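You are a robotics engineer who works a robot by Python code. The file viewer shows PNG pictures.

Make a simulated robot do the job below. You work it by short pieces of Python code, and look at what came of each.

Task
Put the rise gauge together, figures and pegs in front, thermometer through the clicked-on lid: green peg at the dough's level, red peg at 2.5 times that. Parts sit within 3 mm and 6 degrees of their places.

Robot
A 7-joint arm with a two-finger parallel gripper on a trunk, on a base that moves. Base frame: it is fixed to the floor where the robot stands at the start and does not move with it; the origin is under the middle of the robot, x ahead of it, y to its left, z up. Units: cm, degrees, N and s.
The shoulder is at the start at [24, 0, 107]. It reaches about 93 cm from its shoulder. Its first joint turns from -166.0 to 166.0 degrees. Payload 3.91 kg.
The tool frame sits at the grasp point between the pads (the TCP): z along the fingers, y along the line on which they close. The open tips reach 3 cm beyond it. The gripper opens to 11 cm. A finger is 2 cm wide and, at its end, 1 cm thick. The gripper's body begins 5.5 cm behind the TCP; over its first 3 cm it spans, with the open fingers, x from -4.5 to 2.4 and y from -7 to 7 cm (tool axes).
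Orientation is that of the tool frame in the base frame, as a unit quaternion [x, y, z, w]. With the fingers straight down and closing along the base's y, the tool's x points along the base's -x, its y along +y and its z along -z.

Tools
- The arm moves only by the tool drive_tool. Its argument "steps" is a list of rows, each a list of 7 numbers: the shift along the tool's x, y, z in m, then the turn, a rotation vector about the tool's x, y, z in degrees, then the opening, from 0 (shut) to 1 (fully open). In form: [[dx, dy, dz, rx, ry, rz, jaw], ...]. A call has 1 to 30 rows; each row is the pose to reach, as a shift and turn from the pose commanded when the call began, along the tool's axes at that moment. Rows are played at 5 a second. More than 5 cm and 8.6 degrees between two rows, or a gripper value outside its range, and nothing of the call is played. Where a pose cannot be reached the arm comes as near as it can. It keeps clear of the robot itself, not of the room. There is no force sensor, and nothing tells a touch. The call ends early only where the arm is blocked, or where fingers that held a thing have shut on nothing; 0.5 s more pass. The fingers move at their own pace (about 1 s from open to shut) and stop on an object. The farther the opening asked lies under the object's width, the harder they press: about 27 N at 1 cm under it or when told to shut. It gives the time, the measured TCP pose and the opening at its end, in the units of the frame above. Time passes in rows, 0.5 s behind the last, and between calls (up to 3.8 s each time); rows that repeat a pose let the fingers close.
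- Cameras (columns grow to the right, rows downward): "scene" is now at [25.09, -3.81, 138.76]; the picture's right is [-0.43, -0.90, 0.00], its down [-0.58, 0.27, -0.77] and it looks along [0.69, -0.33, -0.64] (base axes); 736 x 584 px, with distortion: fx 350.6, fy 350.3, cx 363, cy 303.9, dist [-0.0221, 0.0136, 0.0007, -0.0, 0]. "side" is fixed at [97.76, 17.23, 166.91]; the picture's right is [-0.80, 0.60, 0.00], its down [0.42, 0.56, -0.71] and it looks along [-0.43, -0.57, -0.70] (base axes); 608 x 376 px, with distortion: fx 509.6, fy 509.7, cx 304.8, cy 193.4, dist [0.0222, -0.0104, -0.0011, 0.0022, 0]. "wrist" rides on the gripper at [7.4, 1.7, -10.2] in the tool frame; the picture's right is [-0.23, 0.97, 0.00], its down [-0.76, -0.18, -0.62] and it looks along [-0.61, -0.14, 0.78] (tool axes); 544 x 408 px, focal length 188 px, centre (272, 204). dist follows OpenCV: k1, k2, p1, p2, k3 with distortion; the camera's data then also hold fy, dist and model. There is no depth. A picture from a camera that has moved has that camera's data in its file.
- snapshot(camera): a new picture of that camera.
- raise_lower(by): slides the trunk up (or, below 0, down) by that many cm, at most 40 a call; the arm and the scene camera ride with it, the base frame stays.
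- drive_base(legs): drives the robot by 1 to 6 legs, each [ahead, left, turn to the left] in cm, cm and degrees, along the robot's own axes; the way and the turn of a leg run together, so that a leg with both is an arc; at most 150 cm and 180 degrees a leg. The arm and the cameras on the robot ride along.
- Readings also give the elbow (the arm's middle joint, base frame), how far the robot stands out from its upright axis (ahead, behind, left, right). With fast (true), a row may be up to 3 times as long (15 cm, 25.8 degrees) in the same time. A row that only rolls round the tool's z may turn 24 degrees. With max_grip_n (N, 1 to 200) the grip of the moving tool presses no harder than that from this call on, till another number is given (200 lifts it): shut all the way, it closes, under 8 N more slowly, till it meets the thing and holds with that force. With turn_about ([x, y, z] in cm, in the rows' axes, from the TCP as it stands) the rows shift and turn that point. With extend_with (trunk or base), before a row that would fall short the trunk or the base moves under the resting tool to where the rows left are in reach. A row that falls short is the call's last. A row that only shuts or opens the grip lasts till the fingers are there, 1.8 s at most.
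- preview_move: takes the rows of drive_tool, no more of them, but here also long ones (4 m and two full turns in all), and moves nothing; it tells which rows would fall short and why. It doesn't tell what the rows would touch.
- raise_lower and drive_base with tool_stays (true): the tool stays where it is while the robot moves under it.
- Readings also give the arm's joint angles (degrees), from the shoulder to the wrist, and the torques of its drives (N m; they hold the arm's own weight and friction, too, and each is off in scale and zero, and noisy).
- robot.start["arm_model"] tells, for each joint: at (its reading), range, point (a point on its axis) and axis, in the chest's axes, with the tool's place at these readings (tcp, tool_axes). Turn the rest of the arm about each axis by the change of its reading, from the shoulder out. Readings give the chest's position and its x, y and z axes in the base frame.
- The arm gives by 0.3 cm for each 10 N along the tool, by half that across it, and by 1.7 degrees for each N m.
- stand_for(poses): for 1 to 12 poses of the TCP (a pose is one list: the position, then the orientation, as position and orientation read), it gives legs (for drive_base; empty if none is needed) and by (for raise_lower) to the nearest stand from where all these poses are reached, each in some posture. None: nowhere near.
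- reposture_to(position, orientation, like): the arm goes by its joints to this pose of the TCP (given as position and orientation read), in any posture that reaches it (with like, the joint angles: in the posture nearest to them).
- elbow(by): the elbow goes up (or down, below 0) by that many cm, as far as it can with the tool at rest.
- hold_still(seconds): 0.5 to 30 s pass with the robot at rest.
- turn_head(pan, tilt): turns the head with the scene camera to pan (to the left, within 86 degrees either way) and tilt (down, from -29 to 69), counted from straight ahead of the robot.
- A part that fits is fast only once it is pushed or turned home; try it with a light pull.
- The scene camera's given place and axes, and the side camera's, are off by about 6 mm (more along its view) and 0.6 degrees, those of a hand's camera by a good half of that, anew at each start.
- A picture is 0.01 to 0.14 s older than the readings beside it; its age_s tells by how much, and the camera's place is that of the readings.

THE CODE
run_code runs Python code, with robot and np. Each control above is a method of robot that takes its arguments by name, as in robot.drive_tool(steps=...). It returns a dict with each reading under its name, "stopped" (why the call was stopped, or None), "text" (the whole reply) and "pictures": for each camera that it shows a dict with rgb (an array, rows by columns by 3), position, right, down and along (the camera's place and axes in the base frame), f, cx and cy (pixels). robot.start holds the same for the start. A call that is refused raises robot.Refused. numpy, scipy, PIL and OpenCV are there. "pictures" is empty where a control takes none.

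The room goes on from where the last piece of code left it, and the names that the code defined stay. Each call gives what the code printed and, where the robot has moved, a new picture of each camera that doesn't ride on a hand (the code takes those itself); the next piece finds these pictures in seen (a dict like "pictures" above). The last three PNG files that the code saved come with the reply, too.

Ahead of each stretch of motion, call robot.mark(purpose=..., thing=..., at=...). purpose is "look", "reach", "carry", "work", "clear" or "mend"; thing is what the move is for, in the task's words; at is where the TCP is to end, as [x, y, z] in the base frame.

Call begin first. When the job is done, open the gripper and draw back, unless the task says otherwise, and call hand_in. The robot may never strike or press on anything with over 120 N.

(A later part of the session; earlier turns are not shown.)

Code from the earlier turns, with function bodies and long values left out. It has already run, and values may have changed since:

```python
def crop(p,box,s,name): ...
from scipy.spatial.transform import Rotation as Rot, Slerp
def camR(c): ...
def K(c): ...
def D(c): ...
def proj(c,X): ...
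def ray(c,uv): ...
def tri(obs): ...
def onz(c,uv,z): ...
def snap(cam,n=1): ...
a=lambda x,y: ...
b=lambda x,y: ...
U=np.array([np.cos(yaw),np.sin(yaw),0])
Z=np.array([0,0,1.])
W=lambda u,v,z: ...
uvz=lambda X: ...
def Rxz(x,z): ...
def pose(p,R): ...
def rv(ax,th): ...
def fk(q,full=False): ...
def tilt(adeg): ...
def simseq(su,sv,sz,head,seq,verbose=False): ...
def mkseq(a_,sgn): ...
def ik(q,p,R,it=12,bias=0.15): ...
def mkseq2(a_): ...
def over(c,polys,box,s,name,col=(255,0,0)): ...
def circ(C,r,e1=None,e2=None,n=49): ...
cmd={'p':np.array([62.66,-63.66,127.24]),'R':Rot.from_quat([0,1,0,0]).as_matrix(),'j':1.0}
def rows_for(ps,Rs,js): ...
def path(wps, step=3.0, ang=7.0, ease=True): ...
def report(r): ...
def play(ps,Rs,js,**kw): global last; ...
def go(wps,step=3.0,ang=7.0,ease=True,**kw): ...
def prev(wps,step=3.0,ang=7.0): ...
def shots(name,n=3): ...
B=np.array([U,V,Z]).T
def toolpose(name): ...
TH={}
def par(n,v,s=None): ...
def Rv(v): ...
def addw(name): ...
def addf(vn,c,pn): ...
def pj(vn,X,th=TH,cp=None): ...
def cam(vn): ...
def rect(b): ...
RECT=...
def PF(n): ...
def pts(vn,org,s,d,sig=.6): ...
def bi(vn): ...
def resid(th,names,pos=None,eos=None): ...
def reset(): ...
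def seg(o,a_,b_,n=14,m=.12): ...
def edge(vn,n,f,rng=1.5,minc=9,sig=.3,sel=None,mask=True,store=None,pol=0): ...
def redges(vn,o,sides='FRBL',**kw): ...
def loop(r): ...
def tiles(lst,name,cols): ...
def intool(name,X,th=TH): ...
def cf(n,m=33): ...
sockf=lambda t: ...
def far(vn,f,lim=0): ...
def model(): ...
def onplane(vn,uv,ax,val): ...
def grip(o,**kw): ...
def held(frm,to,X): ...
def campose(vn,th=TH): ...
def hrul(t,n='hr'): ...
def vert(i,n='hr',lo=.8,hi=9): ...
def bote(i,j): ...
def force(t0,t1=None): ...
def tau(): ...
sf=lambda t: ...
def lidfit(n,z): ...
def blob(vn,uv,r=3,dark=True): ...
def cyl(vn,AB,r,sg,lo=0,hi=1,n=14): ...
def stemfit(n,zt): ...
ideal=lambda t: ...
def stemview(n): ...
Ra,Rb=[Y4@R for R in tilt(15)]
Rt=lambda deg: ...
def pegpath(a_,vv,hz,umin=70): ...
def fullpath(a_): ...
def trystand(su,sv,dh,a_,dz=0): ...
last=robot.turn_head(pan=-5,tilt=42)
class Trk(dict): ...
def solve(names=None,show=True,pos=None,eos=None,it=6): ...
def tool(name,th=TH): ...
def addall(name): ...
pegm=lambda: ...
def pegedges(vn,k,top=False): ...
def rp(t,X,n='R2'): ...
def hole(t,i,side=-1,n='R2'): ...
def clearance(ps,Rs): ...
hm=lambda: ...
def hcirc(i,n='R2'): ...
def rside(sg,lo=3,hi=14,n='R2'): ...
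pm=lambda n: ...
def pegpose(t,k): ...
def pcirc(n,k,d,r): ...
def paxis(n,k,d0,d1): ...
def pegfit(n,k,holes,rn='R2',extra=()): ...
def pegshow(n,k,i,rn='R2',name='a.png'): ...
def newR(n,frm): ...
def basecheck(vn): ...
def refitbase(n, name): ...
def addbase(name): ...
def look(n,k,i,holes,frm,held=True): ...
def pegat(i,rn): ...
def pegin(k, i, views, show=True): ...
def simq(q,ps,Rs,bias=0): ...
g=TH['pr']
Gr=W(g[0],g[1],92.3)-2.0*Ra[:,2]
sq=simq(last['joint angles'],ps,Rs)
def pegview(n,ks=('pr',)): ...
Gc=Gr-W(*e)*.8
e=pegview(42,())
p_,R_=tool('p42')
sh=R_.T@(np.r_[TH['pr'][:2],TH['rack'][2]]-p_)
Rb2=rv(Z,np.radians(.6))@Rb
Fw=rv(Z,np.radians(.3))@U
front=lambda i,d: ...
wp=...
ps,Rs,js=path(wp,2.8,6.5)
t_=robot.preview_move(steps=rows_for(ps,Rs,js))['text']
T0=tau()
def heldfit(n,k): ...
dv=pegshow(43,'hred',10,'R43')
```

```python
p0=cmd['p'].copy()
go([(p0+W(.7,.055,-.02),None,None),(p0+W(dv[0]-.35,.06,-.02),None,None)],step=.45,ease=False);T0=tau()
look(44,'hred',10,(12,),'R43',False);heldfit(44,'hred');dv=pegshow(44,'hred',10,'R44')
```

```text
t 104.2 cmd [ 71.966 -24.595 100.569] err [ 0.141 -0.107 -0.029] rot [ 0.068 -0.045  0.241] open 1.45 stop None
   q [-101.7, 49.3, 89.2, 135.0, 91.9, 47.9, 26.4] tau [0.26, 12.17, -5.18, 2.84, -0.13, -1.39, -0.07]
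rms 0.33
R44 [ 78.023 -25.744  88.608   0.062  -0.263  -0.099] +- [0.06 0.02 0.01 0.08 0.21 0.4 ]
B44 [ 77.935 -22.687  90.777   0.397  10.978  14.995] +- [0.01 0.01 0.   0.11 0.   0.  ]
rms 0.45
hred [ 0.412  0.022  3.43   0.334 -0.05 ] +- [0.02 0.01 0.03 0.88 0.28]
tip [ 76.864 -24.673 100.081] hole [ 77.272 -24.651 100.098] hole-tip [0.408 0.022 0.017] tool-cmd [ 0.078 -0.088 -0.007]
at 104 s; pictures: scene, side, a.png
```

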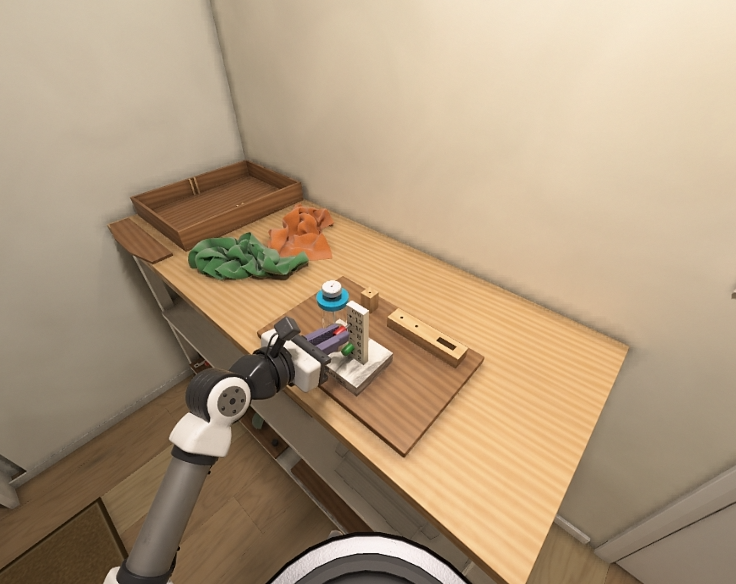

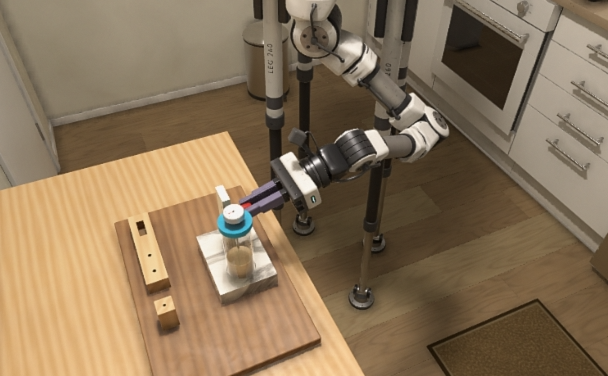

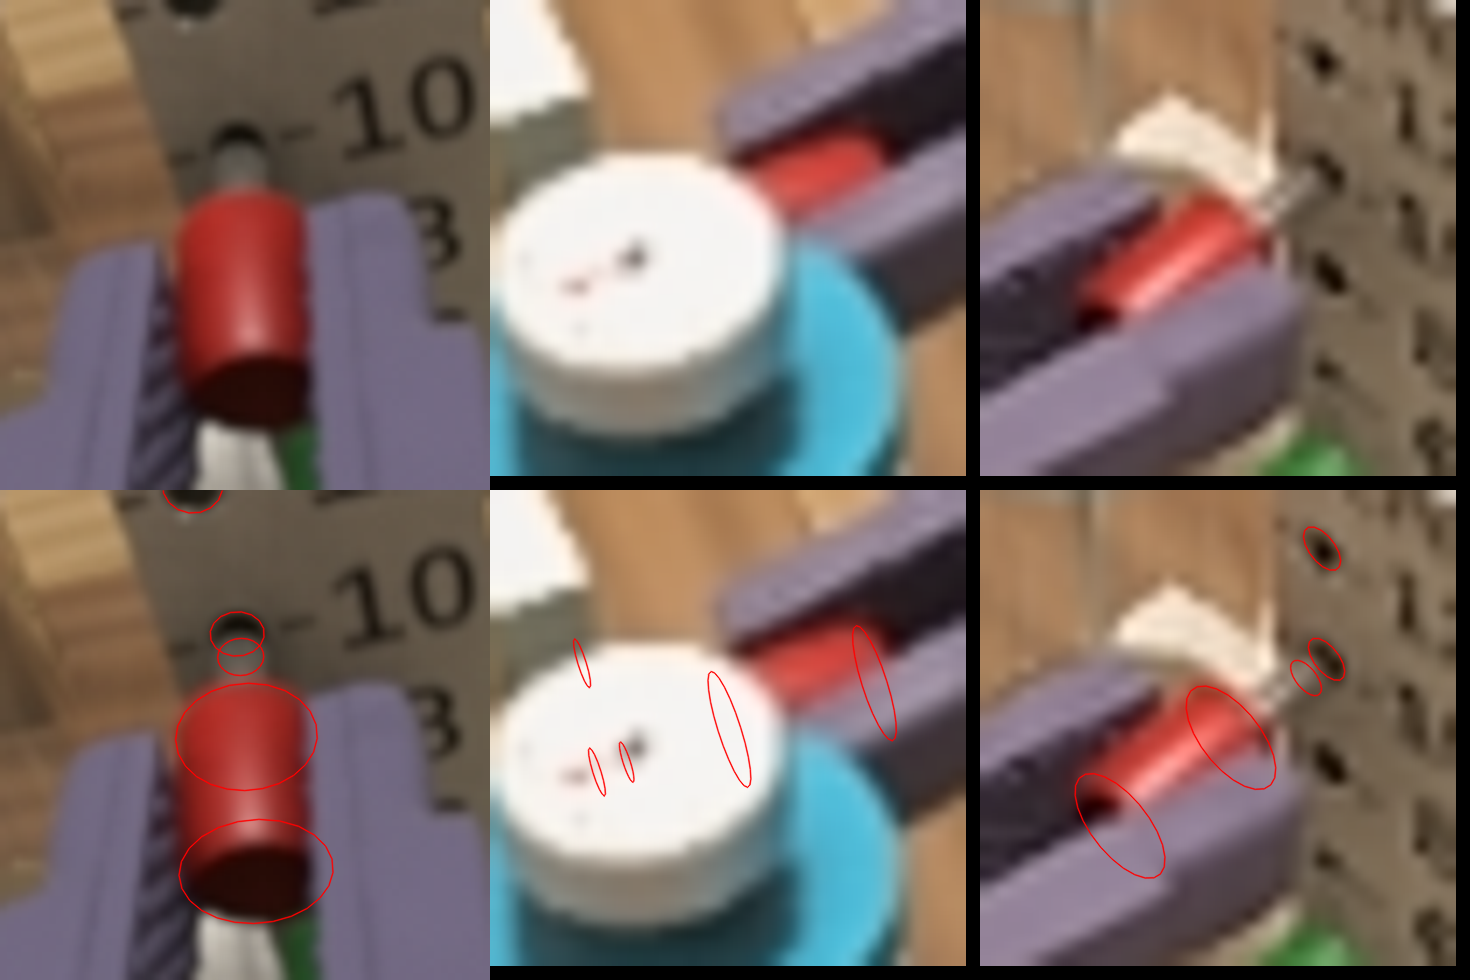

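```python
p0=cmd['p'].copy()
play([p0+W(d,.02,0) for d in(.25,.5,.75,1.0)],[Rb2]*4,[0.]*4);print(force(T0))
dv=look(45,'hred',10,(12,),'R44')
```

```text
t 105.4 cmd [ 72.966 -24.575 100.569] err [ 0.142 -0.071  0.121] rot [ 0.076 -0.115  0.232] open 1.45 stop None
   q [-99.6, 49.4, 88.7, 134.4, 93.4, 47.1, 25.0] tau [0.25, 12.24, -4.83, 2.84, -0.05, -1.23, -0.1]
[0.  0.1 0.9]
rms 0.33
R45 [ 77.982 -25.75   88.624  -0.184   1.962   0.129] +- [0.06 0.02 0.01 0.08 0.21 0.4 ]
B45 [ 77.934 -22.692  90.777   0.304  10.979  14.996] +- [0.01 0.01 0.   0.12 0.   0.  ]
tip [ 77.896 -24.597 100.155] hole [ 77.673 -24.61  100.129] hole-tip [-0.223 -0.012 -0.025] tool-cmd [ 0.11  -0.034  0.061]
at 105 s; pictures: scene, side, a.png
```

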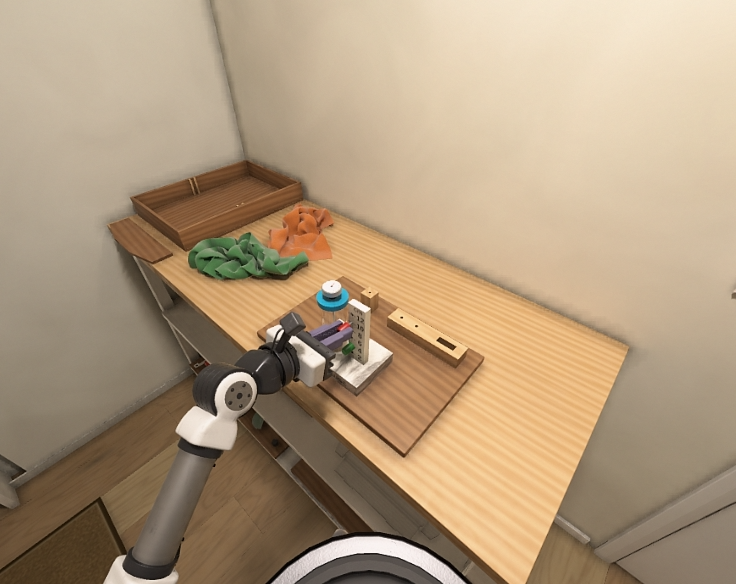

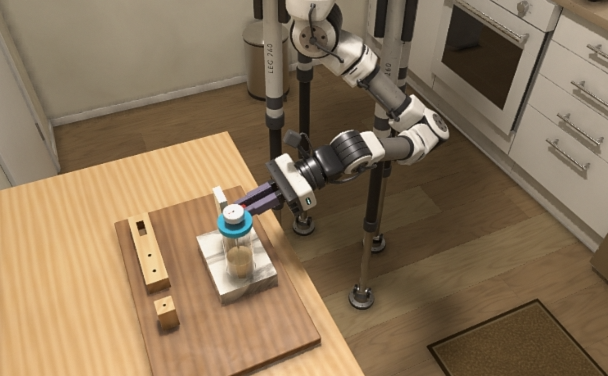

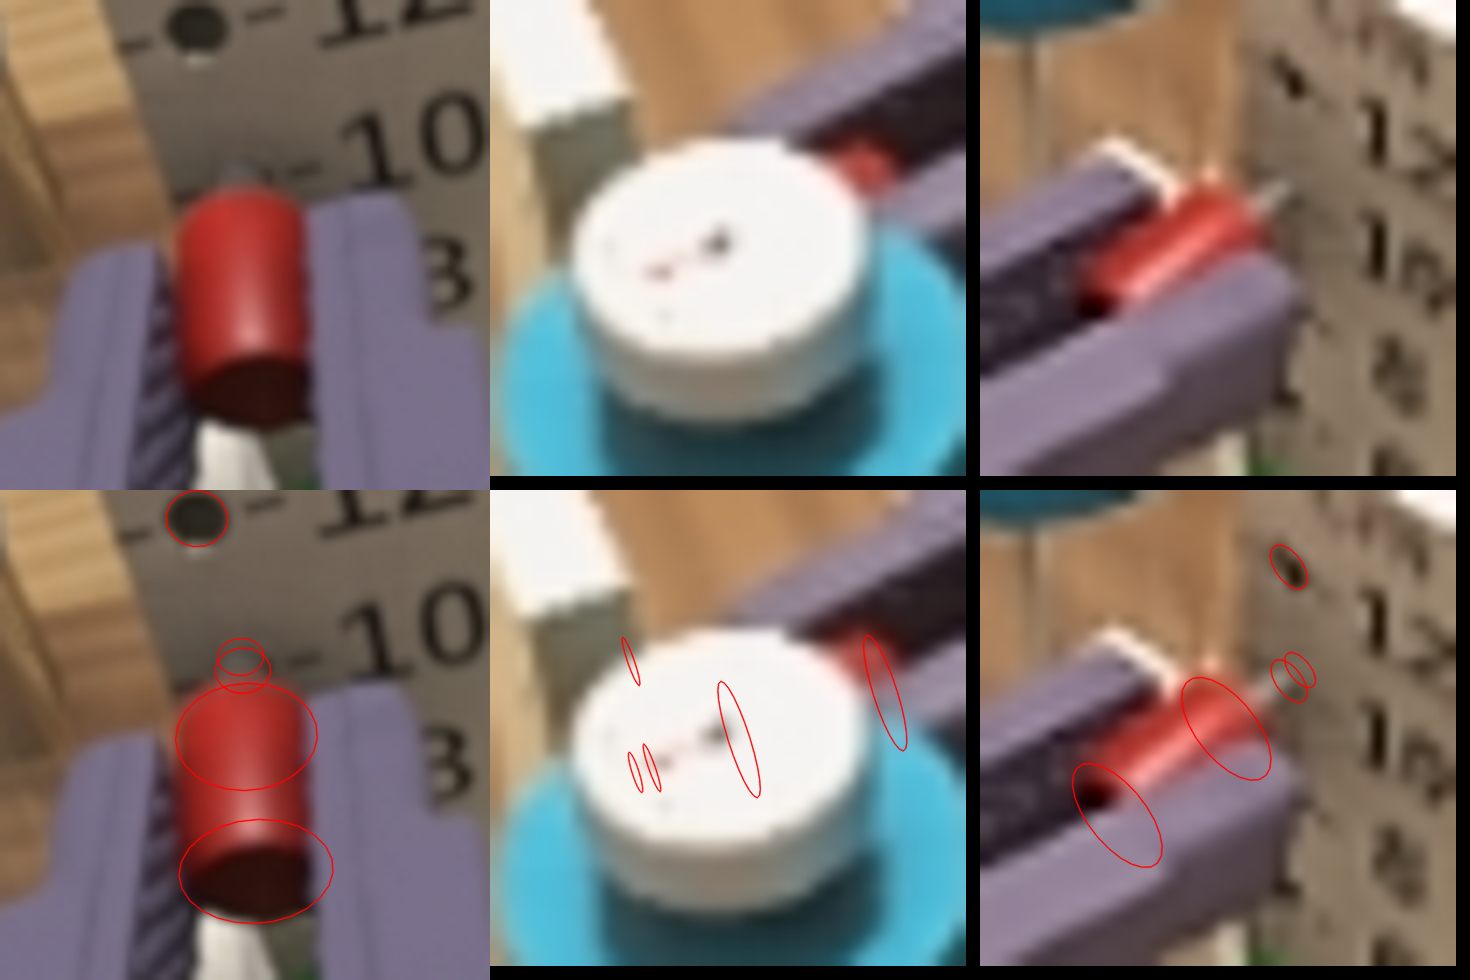

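```python
p0=cmd['p'].copy()
robot.mark(purpose='work',thing='red peg',at=(p0+W(1.2,0,0)).tolist())
play([p0+W(d,0,0) for d in(.25,.5,.75,1.0,1.2)],[Rb2]*5,[0.]*5);print(force(T0))
dv=look(46,'hred',10,(12,),'R45')
```

```text
t 106.5 cmd [ 74.166 -24.575 100.569] err [ 0.038 -0.117  0.041] rot [ 0.068 -0.045  0.241] open 1.45 stop None
   q [-97.4, 49.5, 88.4, 134.0, 95.5, 46.4, 23.2] tau [2.13, 12.06, -4.96, 2.98, -0.14, -1.35, -0.08]
[-2.4  1.9  0.6]
rms 0.31
R46 [ 77.966 -25.754  88.626  -0.198   2.045   0.184] +- [0.05 0.02 0.01 0.08 0.2  0.39]
B46 [ 77.934 -22.698  90.777   0.315  10.979  14.996] +- [0.01 0.01 0.   0.12 0.   0.  ]
tip [ 78.952 -24.593 100.144] hole [ 77.673 -24.612 100.131] hole-tip [-1.279 -0.019 -0.012] tool-cmd [-0.034 -0.028  0.053]
at 107 s; pictures: scene, side, a.png
```

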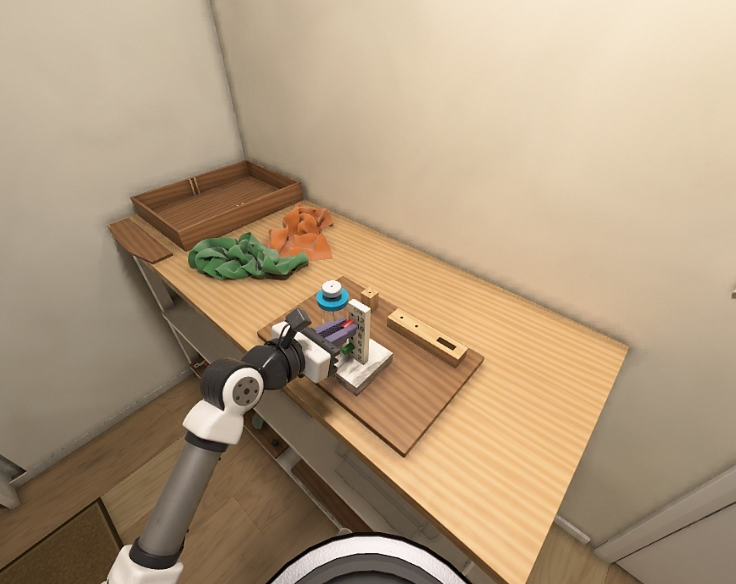

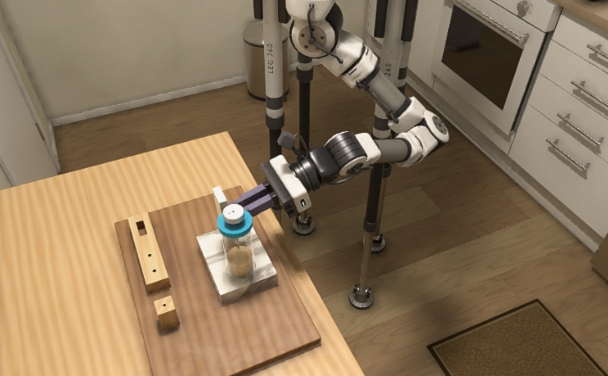

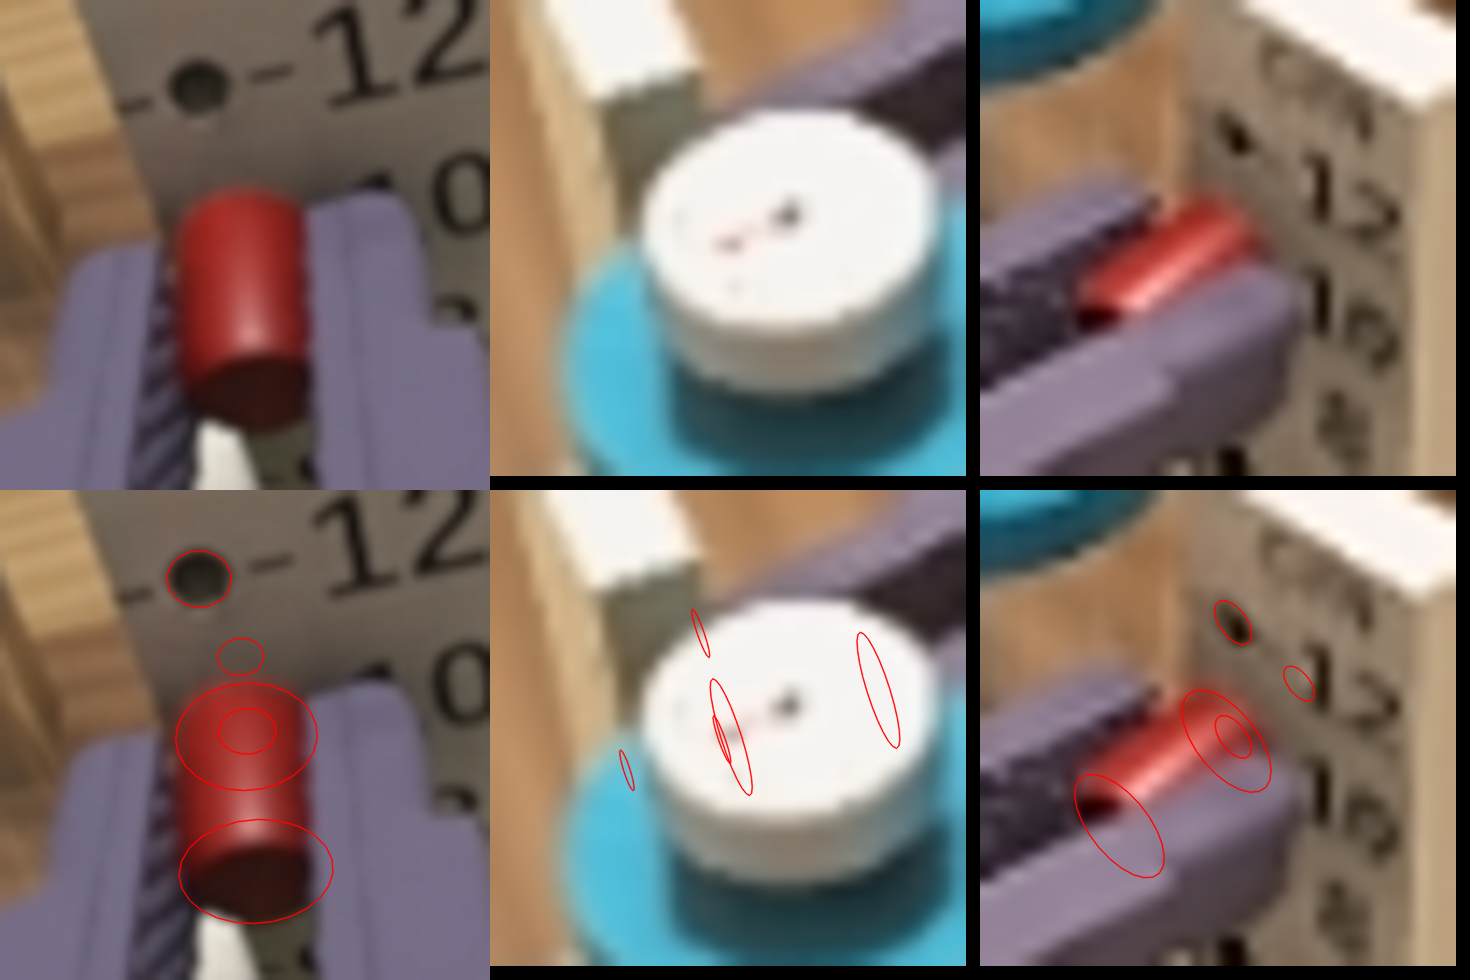

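```python
p0=cmd['p'].copy()
play([p0+W(d,0,0) for d in(.1,.18)],[Rb2]*2,[0.]*2);print(force(T0))
dv=look(47,'hred',10,(12,),'R46')
p0=cmd['p'].copy()
play([p0+W(-d,-.05*d/.68,-.02*d/.68) for d in(.2,.4,.56,.68)],[Rb2]*4,[0.]*4);print(force(T0))
dv=look(48,'hred',10,(12,),'R47')
```

```text
t 107.1 cmd [ 74.346 -24.575 100.569] err [-0.16  -0.039  0.131] rot [ 0.079  0.3   -0.021] open 1.45 stop None
   q [-97.0, 49.7, 88.2, 133.8, 95.4, 46.5, 23.0] tau [2.08, 11.7, -4.74, 2.88, 0.03, -1.85, -0.09]
[-6.2  2.5 -0.2]
rms 0.32
R47 [ 77.952 -25.747  88.648  -0.228   2.442   0.112] +- [0.05 0.02 0.01 0.08 0.2  0.39]
B47 [ 77.942 -22.695  90.776   0.333  10.979  14.996] +- [0.01 0.01 0.   0.12 0.   0.  ]
tip [ 79.02  -24.576 100.17 ] hole [ 77.74  -24.598 100.155] hole-tip [-1.28  -0.022 -0.015] tool-cmd [-0.144 -0.004  0.096]
t 108.2 cmd [ 73.666 -24.625 100.549] err [ 0.092 -0.042  0.041] rot [ 0.266 -0.185  0.378] open 1.45 stop None
   q [-98.5, 49.4, 88.9, 134.2, 94.8, 46.5, 24.1] tau [0.54, 11.58, -4.03, 2.85, 0.0, -0.55, -0.09]
[1.6 0.7 3.4]
rms 0.33
R48 [ 77.952 -25.744  88.637   0.041   0.103   0.094] +- [0.05 0.02 0.01 0.08 0.2  0.38]
B48 [ 77.953 -22.698  90.776   0.466  10.979  14.997] +- [0.01 0.01 0.   0.12 0.   0.  ]
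tip [ 78.562 -24.632 100.143] hole [ 77.27  -24.649 100.131] hole-tip [-1.292 -0.017 -0.012] tool-cmd [ 0.075 -0.024  0.061]
at 108 s; pictures: scene, side, a.png
```

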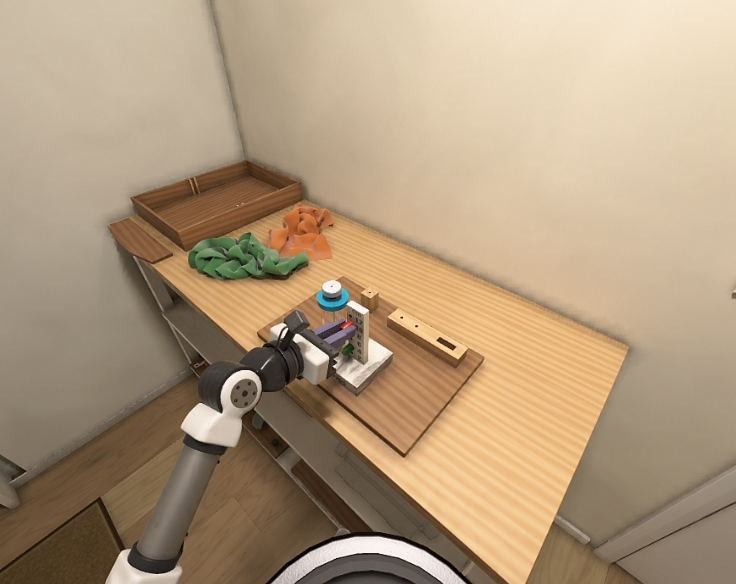

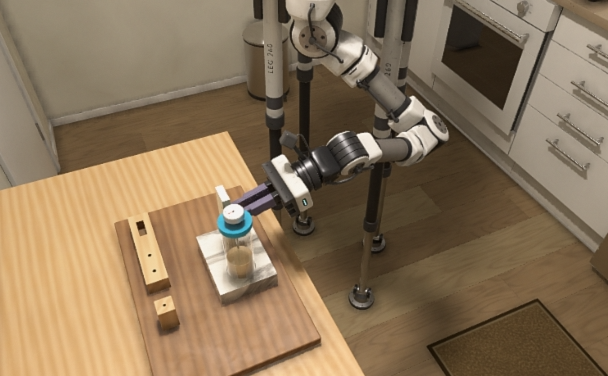

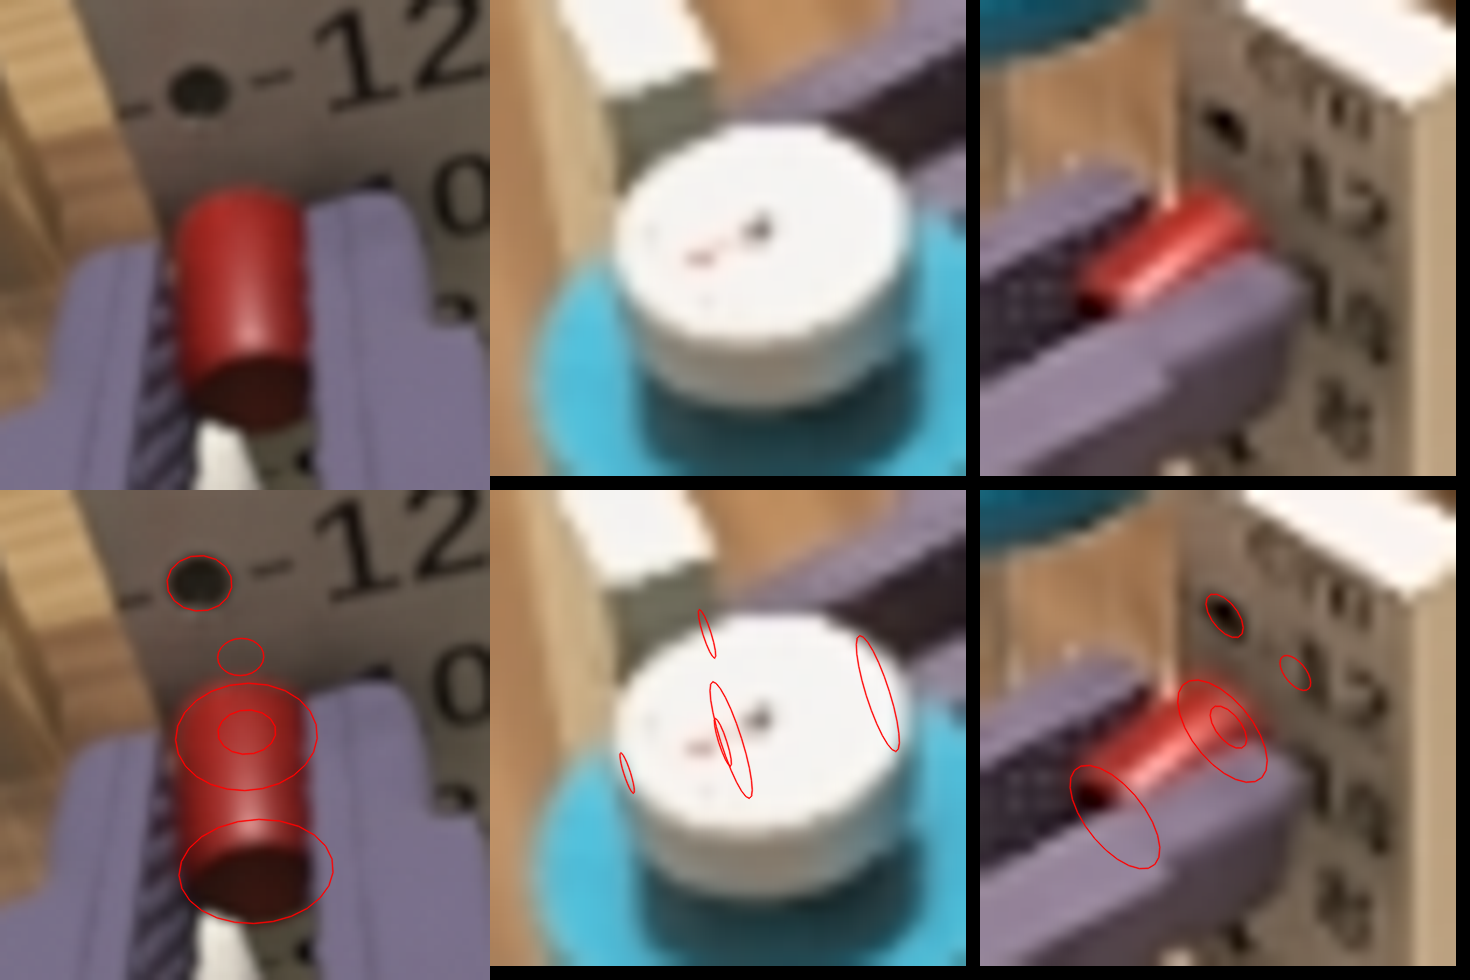

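```python
p0=cmd['p'].copy()
robot.mark(purpose='clear',thing='red peg',at=(p0+W(-4.2,0,.6)).tolist())
grip(2.4)
look(49,'hred',10,(12,),'R48',False)
go([(p0+W(-4.2,0,.6),None,2.8)],step=1.5)
look(50,'hred',10,(12,),'R49',False)
pegin('ri',10,[('wp49','R49')],False);pegin('ri',10,[('wp50','R50')],False);pegin('gi',4,[('S50','R50')],False);pegin('gi',4,[('S40','R40')],False)
pegin('ri',10,[('wp49','R49'),('wp50','R50'),('S50','R50')])
tiles([over(cam('wp50'),[],(140,50,360,240),4,None),over(cam('S50'),[],(295,272,405,398),6,None),over(cam('D50'),[],(188,178,288,304),6,None)],'b.png',3)
```

```text
t 109.1 cmd [ 73.666 -24.625 100.549] err [ 0.116 -0.057  0.001] rot [ 0.173 -0.357  0.147] open 2.36 stop None
   q [-98.5, 49.3, 88.9, 134.3, 94.8, 46.5, 24.1] tau [0.52, 12.01, -4.99, 3.08, -0.14, -1.3, -0.06]
rms 0.33
R49 [ 77.971 -25.74   88.62    0.066  -0.13    0.099] +- [0.06 0.02 0.01 0.09 0.21 0.38]
B49 [ 77.956 -22.694  90.776   0.53   10.979  14.997] +- [0.01 0.01 0.   0.12 0.   0.  ]
t 110.3 cmd [ 69.466 -24.625 101.149] err [-0.006 -0.055  0.141] rot [ 0.193 -0.102 -0.109] open 2.75 stop None
   q [-105.9, 49.8, 88.7, 135.7, 86.5, 49.8, 30.2] tau [-0.25, 11.91, -4.71, 2.97, -0.27, -1.12, -0.01]
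rms 0.32
R50 [ 77.98  -25.745  88.628   0.085  -0.141   0.082] +- [0.06 0.02 0.01 0.09 0.23 0.42]
B50 [ 77.953 -22.7    90.776   0.535  10.979  14.998] +- [0.01 0.01 0.   0.12 0.   0.  ]
rms 0.48
ri [ 0.169  0.006 -0.007 -0.31   0.827  0.793  2.015] +- [0.05 0.01 0.04 0.82 0.5  0.01 0.02]
rms 0.38
ri [ 0.133  0.014 -0.021  2.825  0.689  0.781  2.006] +- [0.06 0.02 0.04 0.89 0.7  0.01 0.02]
rms 0.23
gi [ 0.09  -0.011 -0.025  3.098  1.394  0.789  2.001] +- [0.08 0.04 0.04 5.02 3.81 0.01 0.02]
rms 0.21
gi [ 0.167 -0.012 -0.025  3.224  2.14   0.791  2.002] +- [0.08 0.05 0.04 5.04 4.26 0.01 0.02]
rms 0.44
ri [ 0.134  0.017 -0.038  0.216  0.987  0.791  2.022] +- [0.04 0.01 0.03 0.71 0.42 0.   0.02]
at 110 s; pictures: scene, side, a.png
```

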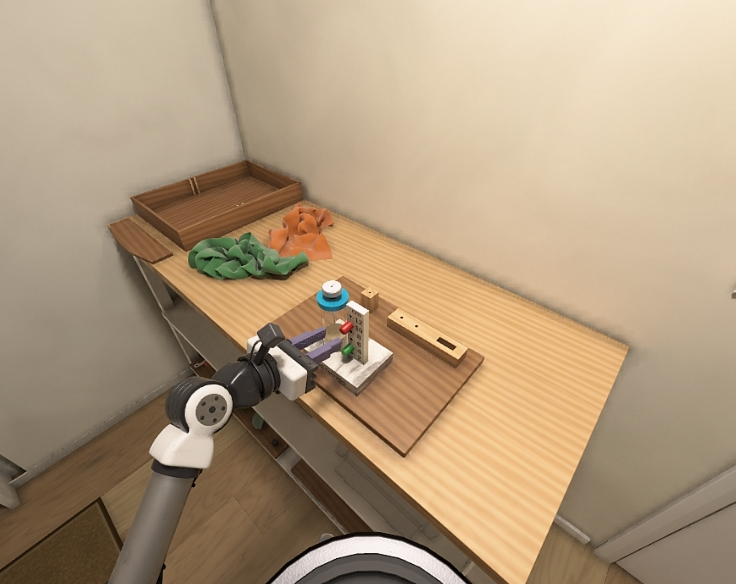

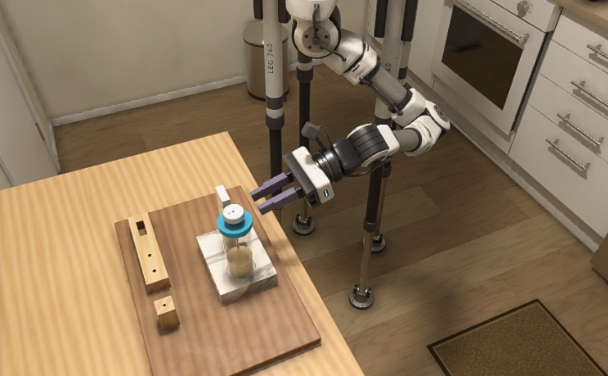

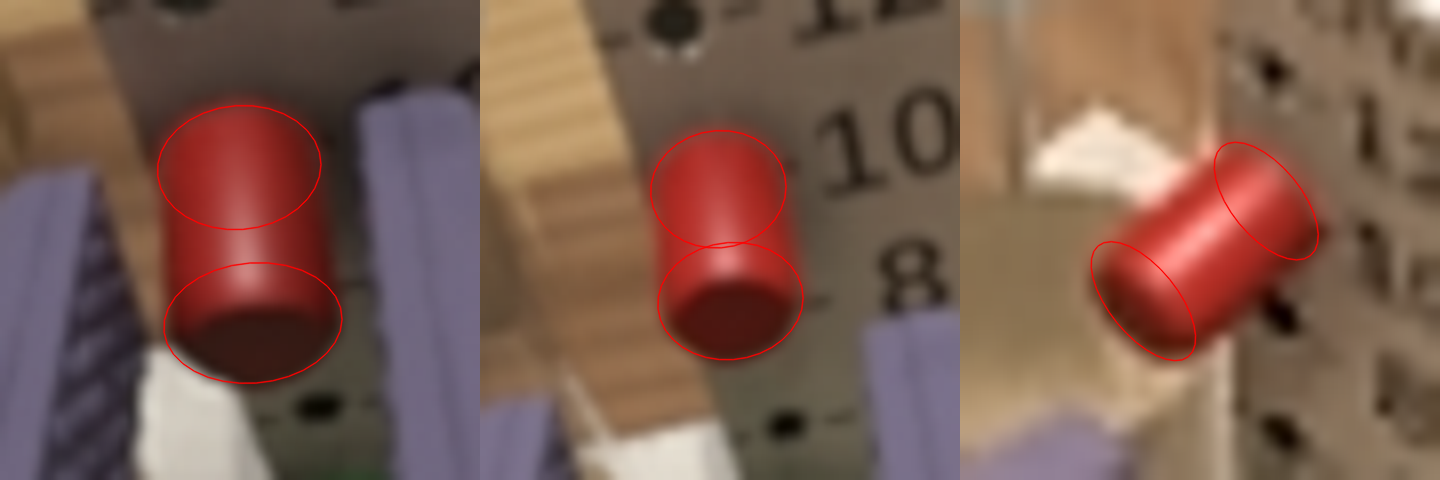

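```python
wp=[(W(66.5,-24.6,104),Rt(84),5),(W(63,-24.6,111),Rt(68),11)]
ps,Rs,js=path(wp,2.2,5);t_=robot.preview_move(steps=rows_for(ps,Rs,js))['text'];print(t_,clearance(ps,Rs))
assert 'every' in t_
robot.mark(purpose='clear',thing='rise gauge',at=ps[-1].tolist())
play(ps,Rs,js)
p=shots('p51',5);p['load']=1;addall('p51')
par('l51',TH['l20']+[.13,0,0,0],[1,1,1,.02]);par('dl51',TH['l51']+[0,0,2.1,-1.21],[1,1,1,.02]);par('d51',TH['d14']+[.13,0,0,0],[.1,.1,1,.02])
for it in range(2):
    redges('S51','rack','FLR');redges('S51','board','RB',sig=.5);redges('S51','B50','RF')
    for v in('S51','D51'):
        edge(v,'l51',cf('l51'),sel=~far(v,cf('l51'),-.3));edge(v,'dl51',cf('dl51'));edge(v,'d51',cf('d51'))
    solve(['xS51','l51','dl51','d51'],show=it==1)
b_=TH['B50'];print('socket',b_[:2]+3.2*np.array([-np.sin(np.radians(b_[3])),1]),'lid before',TH['l20'],'hole4',hole(TH,4,-1,'R50'))
pegin('gi',4,[('S51','R50')],False);pegin('ri',10,[('S51','R50')],False)
over(cam('wp51'),[],(190,80,350,220),6,'a.png')
tiles([over(cam('S51'),[],(295,272,405,398),6,None),over(cam('D51'),[],(188,178,288,304),6,None)],'b.png',2)
```

```text
every row is in reach [2.4 3.9 4.9 5.8 6.7 7.6 8.1]
t 112.1 cmd [ 63.  -24.6 111. ] err [ 0.008 -0.024  0.07 ] rot [-0.068  0.018  0.057] open 11.0 stop None
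   q [-100.4, 75.3, 65.4, 135.3, 70.5, 66.0, 13.8] tau [0.75, 16.01, -5.8, -0.95, -0.08, -1.04, -0.08]
rms 0.36
xS51 [-0.005 -0.007  0.023 -0.03  -0.022  0.005] +- [0.03 0.03 0.04 0.03 0.03 0.04]
l51 [ 77.949 -19.583 103.424   2.929] +- [0.01 0.02 0.03 0.01]
dl51 [ 77.953 -19.592 105.658   1.711] +- [0.01 0.02 0.02 0.01]
d51 [ 77.927 -19.594  94.009   2.323] +- [0.02 0.02 0.03 0.01]
socket [ 77.923 -19.5  ] lid before [ 77.837 -19.559 103.441   2.932] hole4 [ 77.264 -24.65   94.12 ]
rms 0.19
gi [ 0.124 -0.012 -0.025  3.648  2.249  0.79   2.001] +- [0.08 0.04 0.04 4.95 3.78 0.01 0.02]
rms 0.17
ri [ 0.18  -0.003 -0.022  2.938  1.376  0.792  2.003] +- [0.08 0.04 0.04 4.71 3.62 0.01 0.02]
at 112 s; pictures: scene, side, a.png, b.png
```

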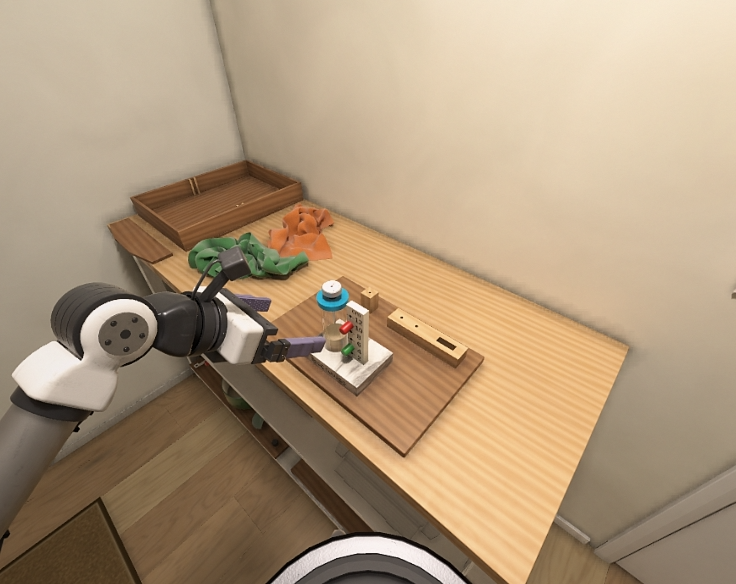

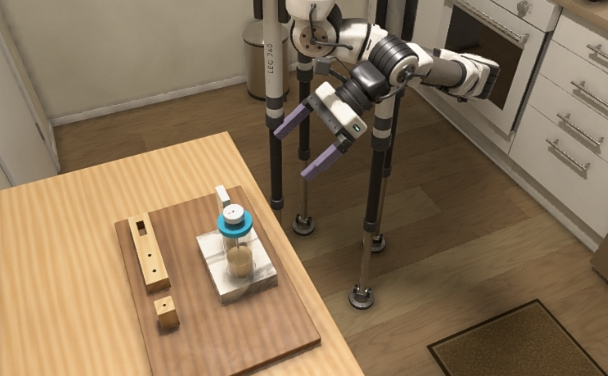

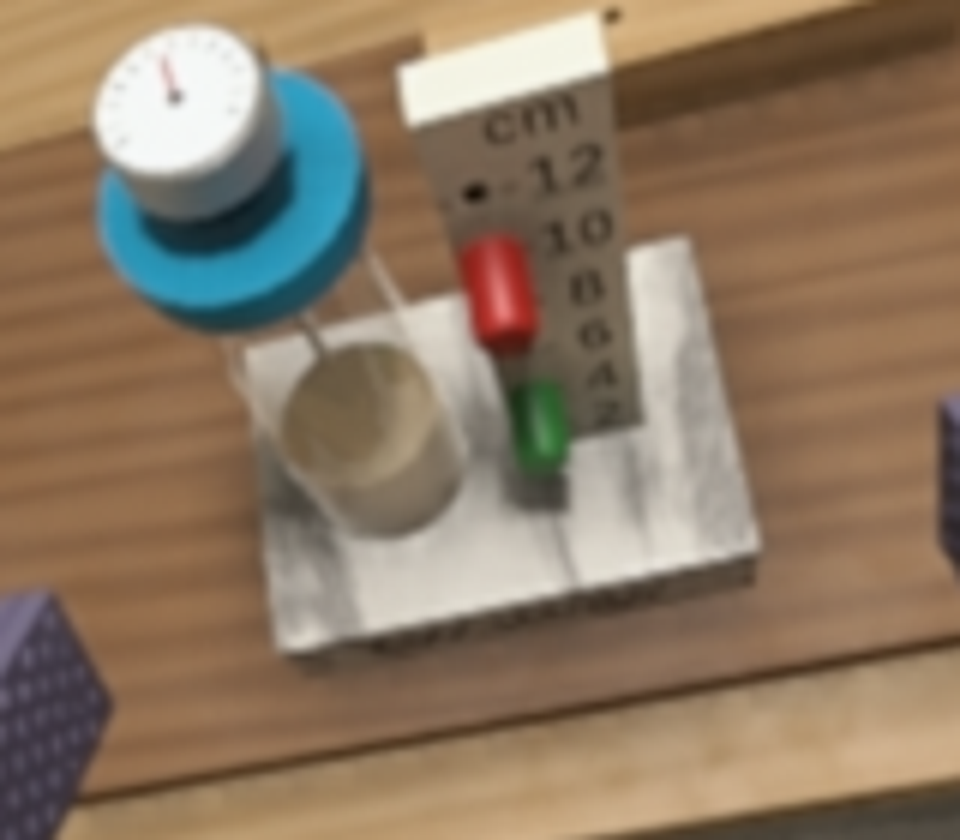

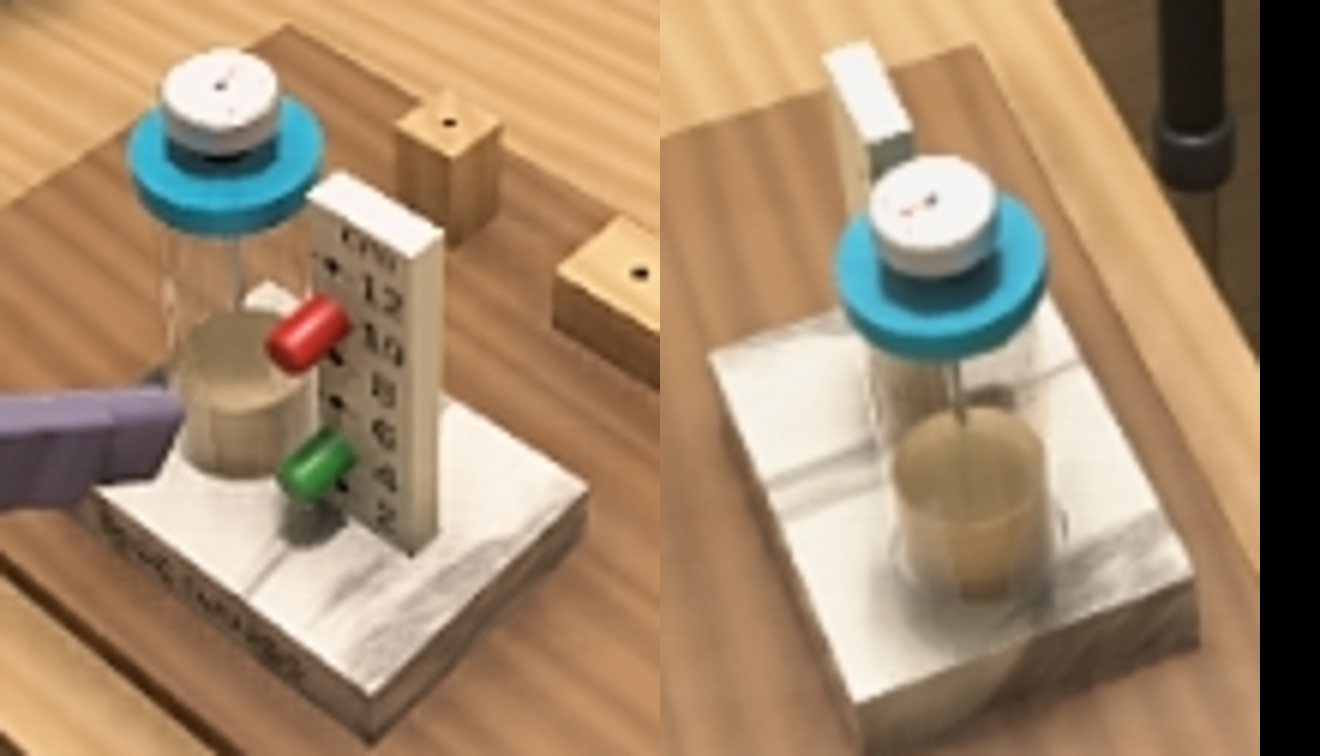

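Request:
hand_in()

```text
Handed in.
```

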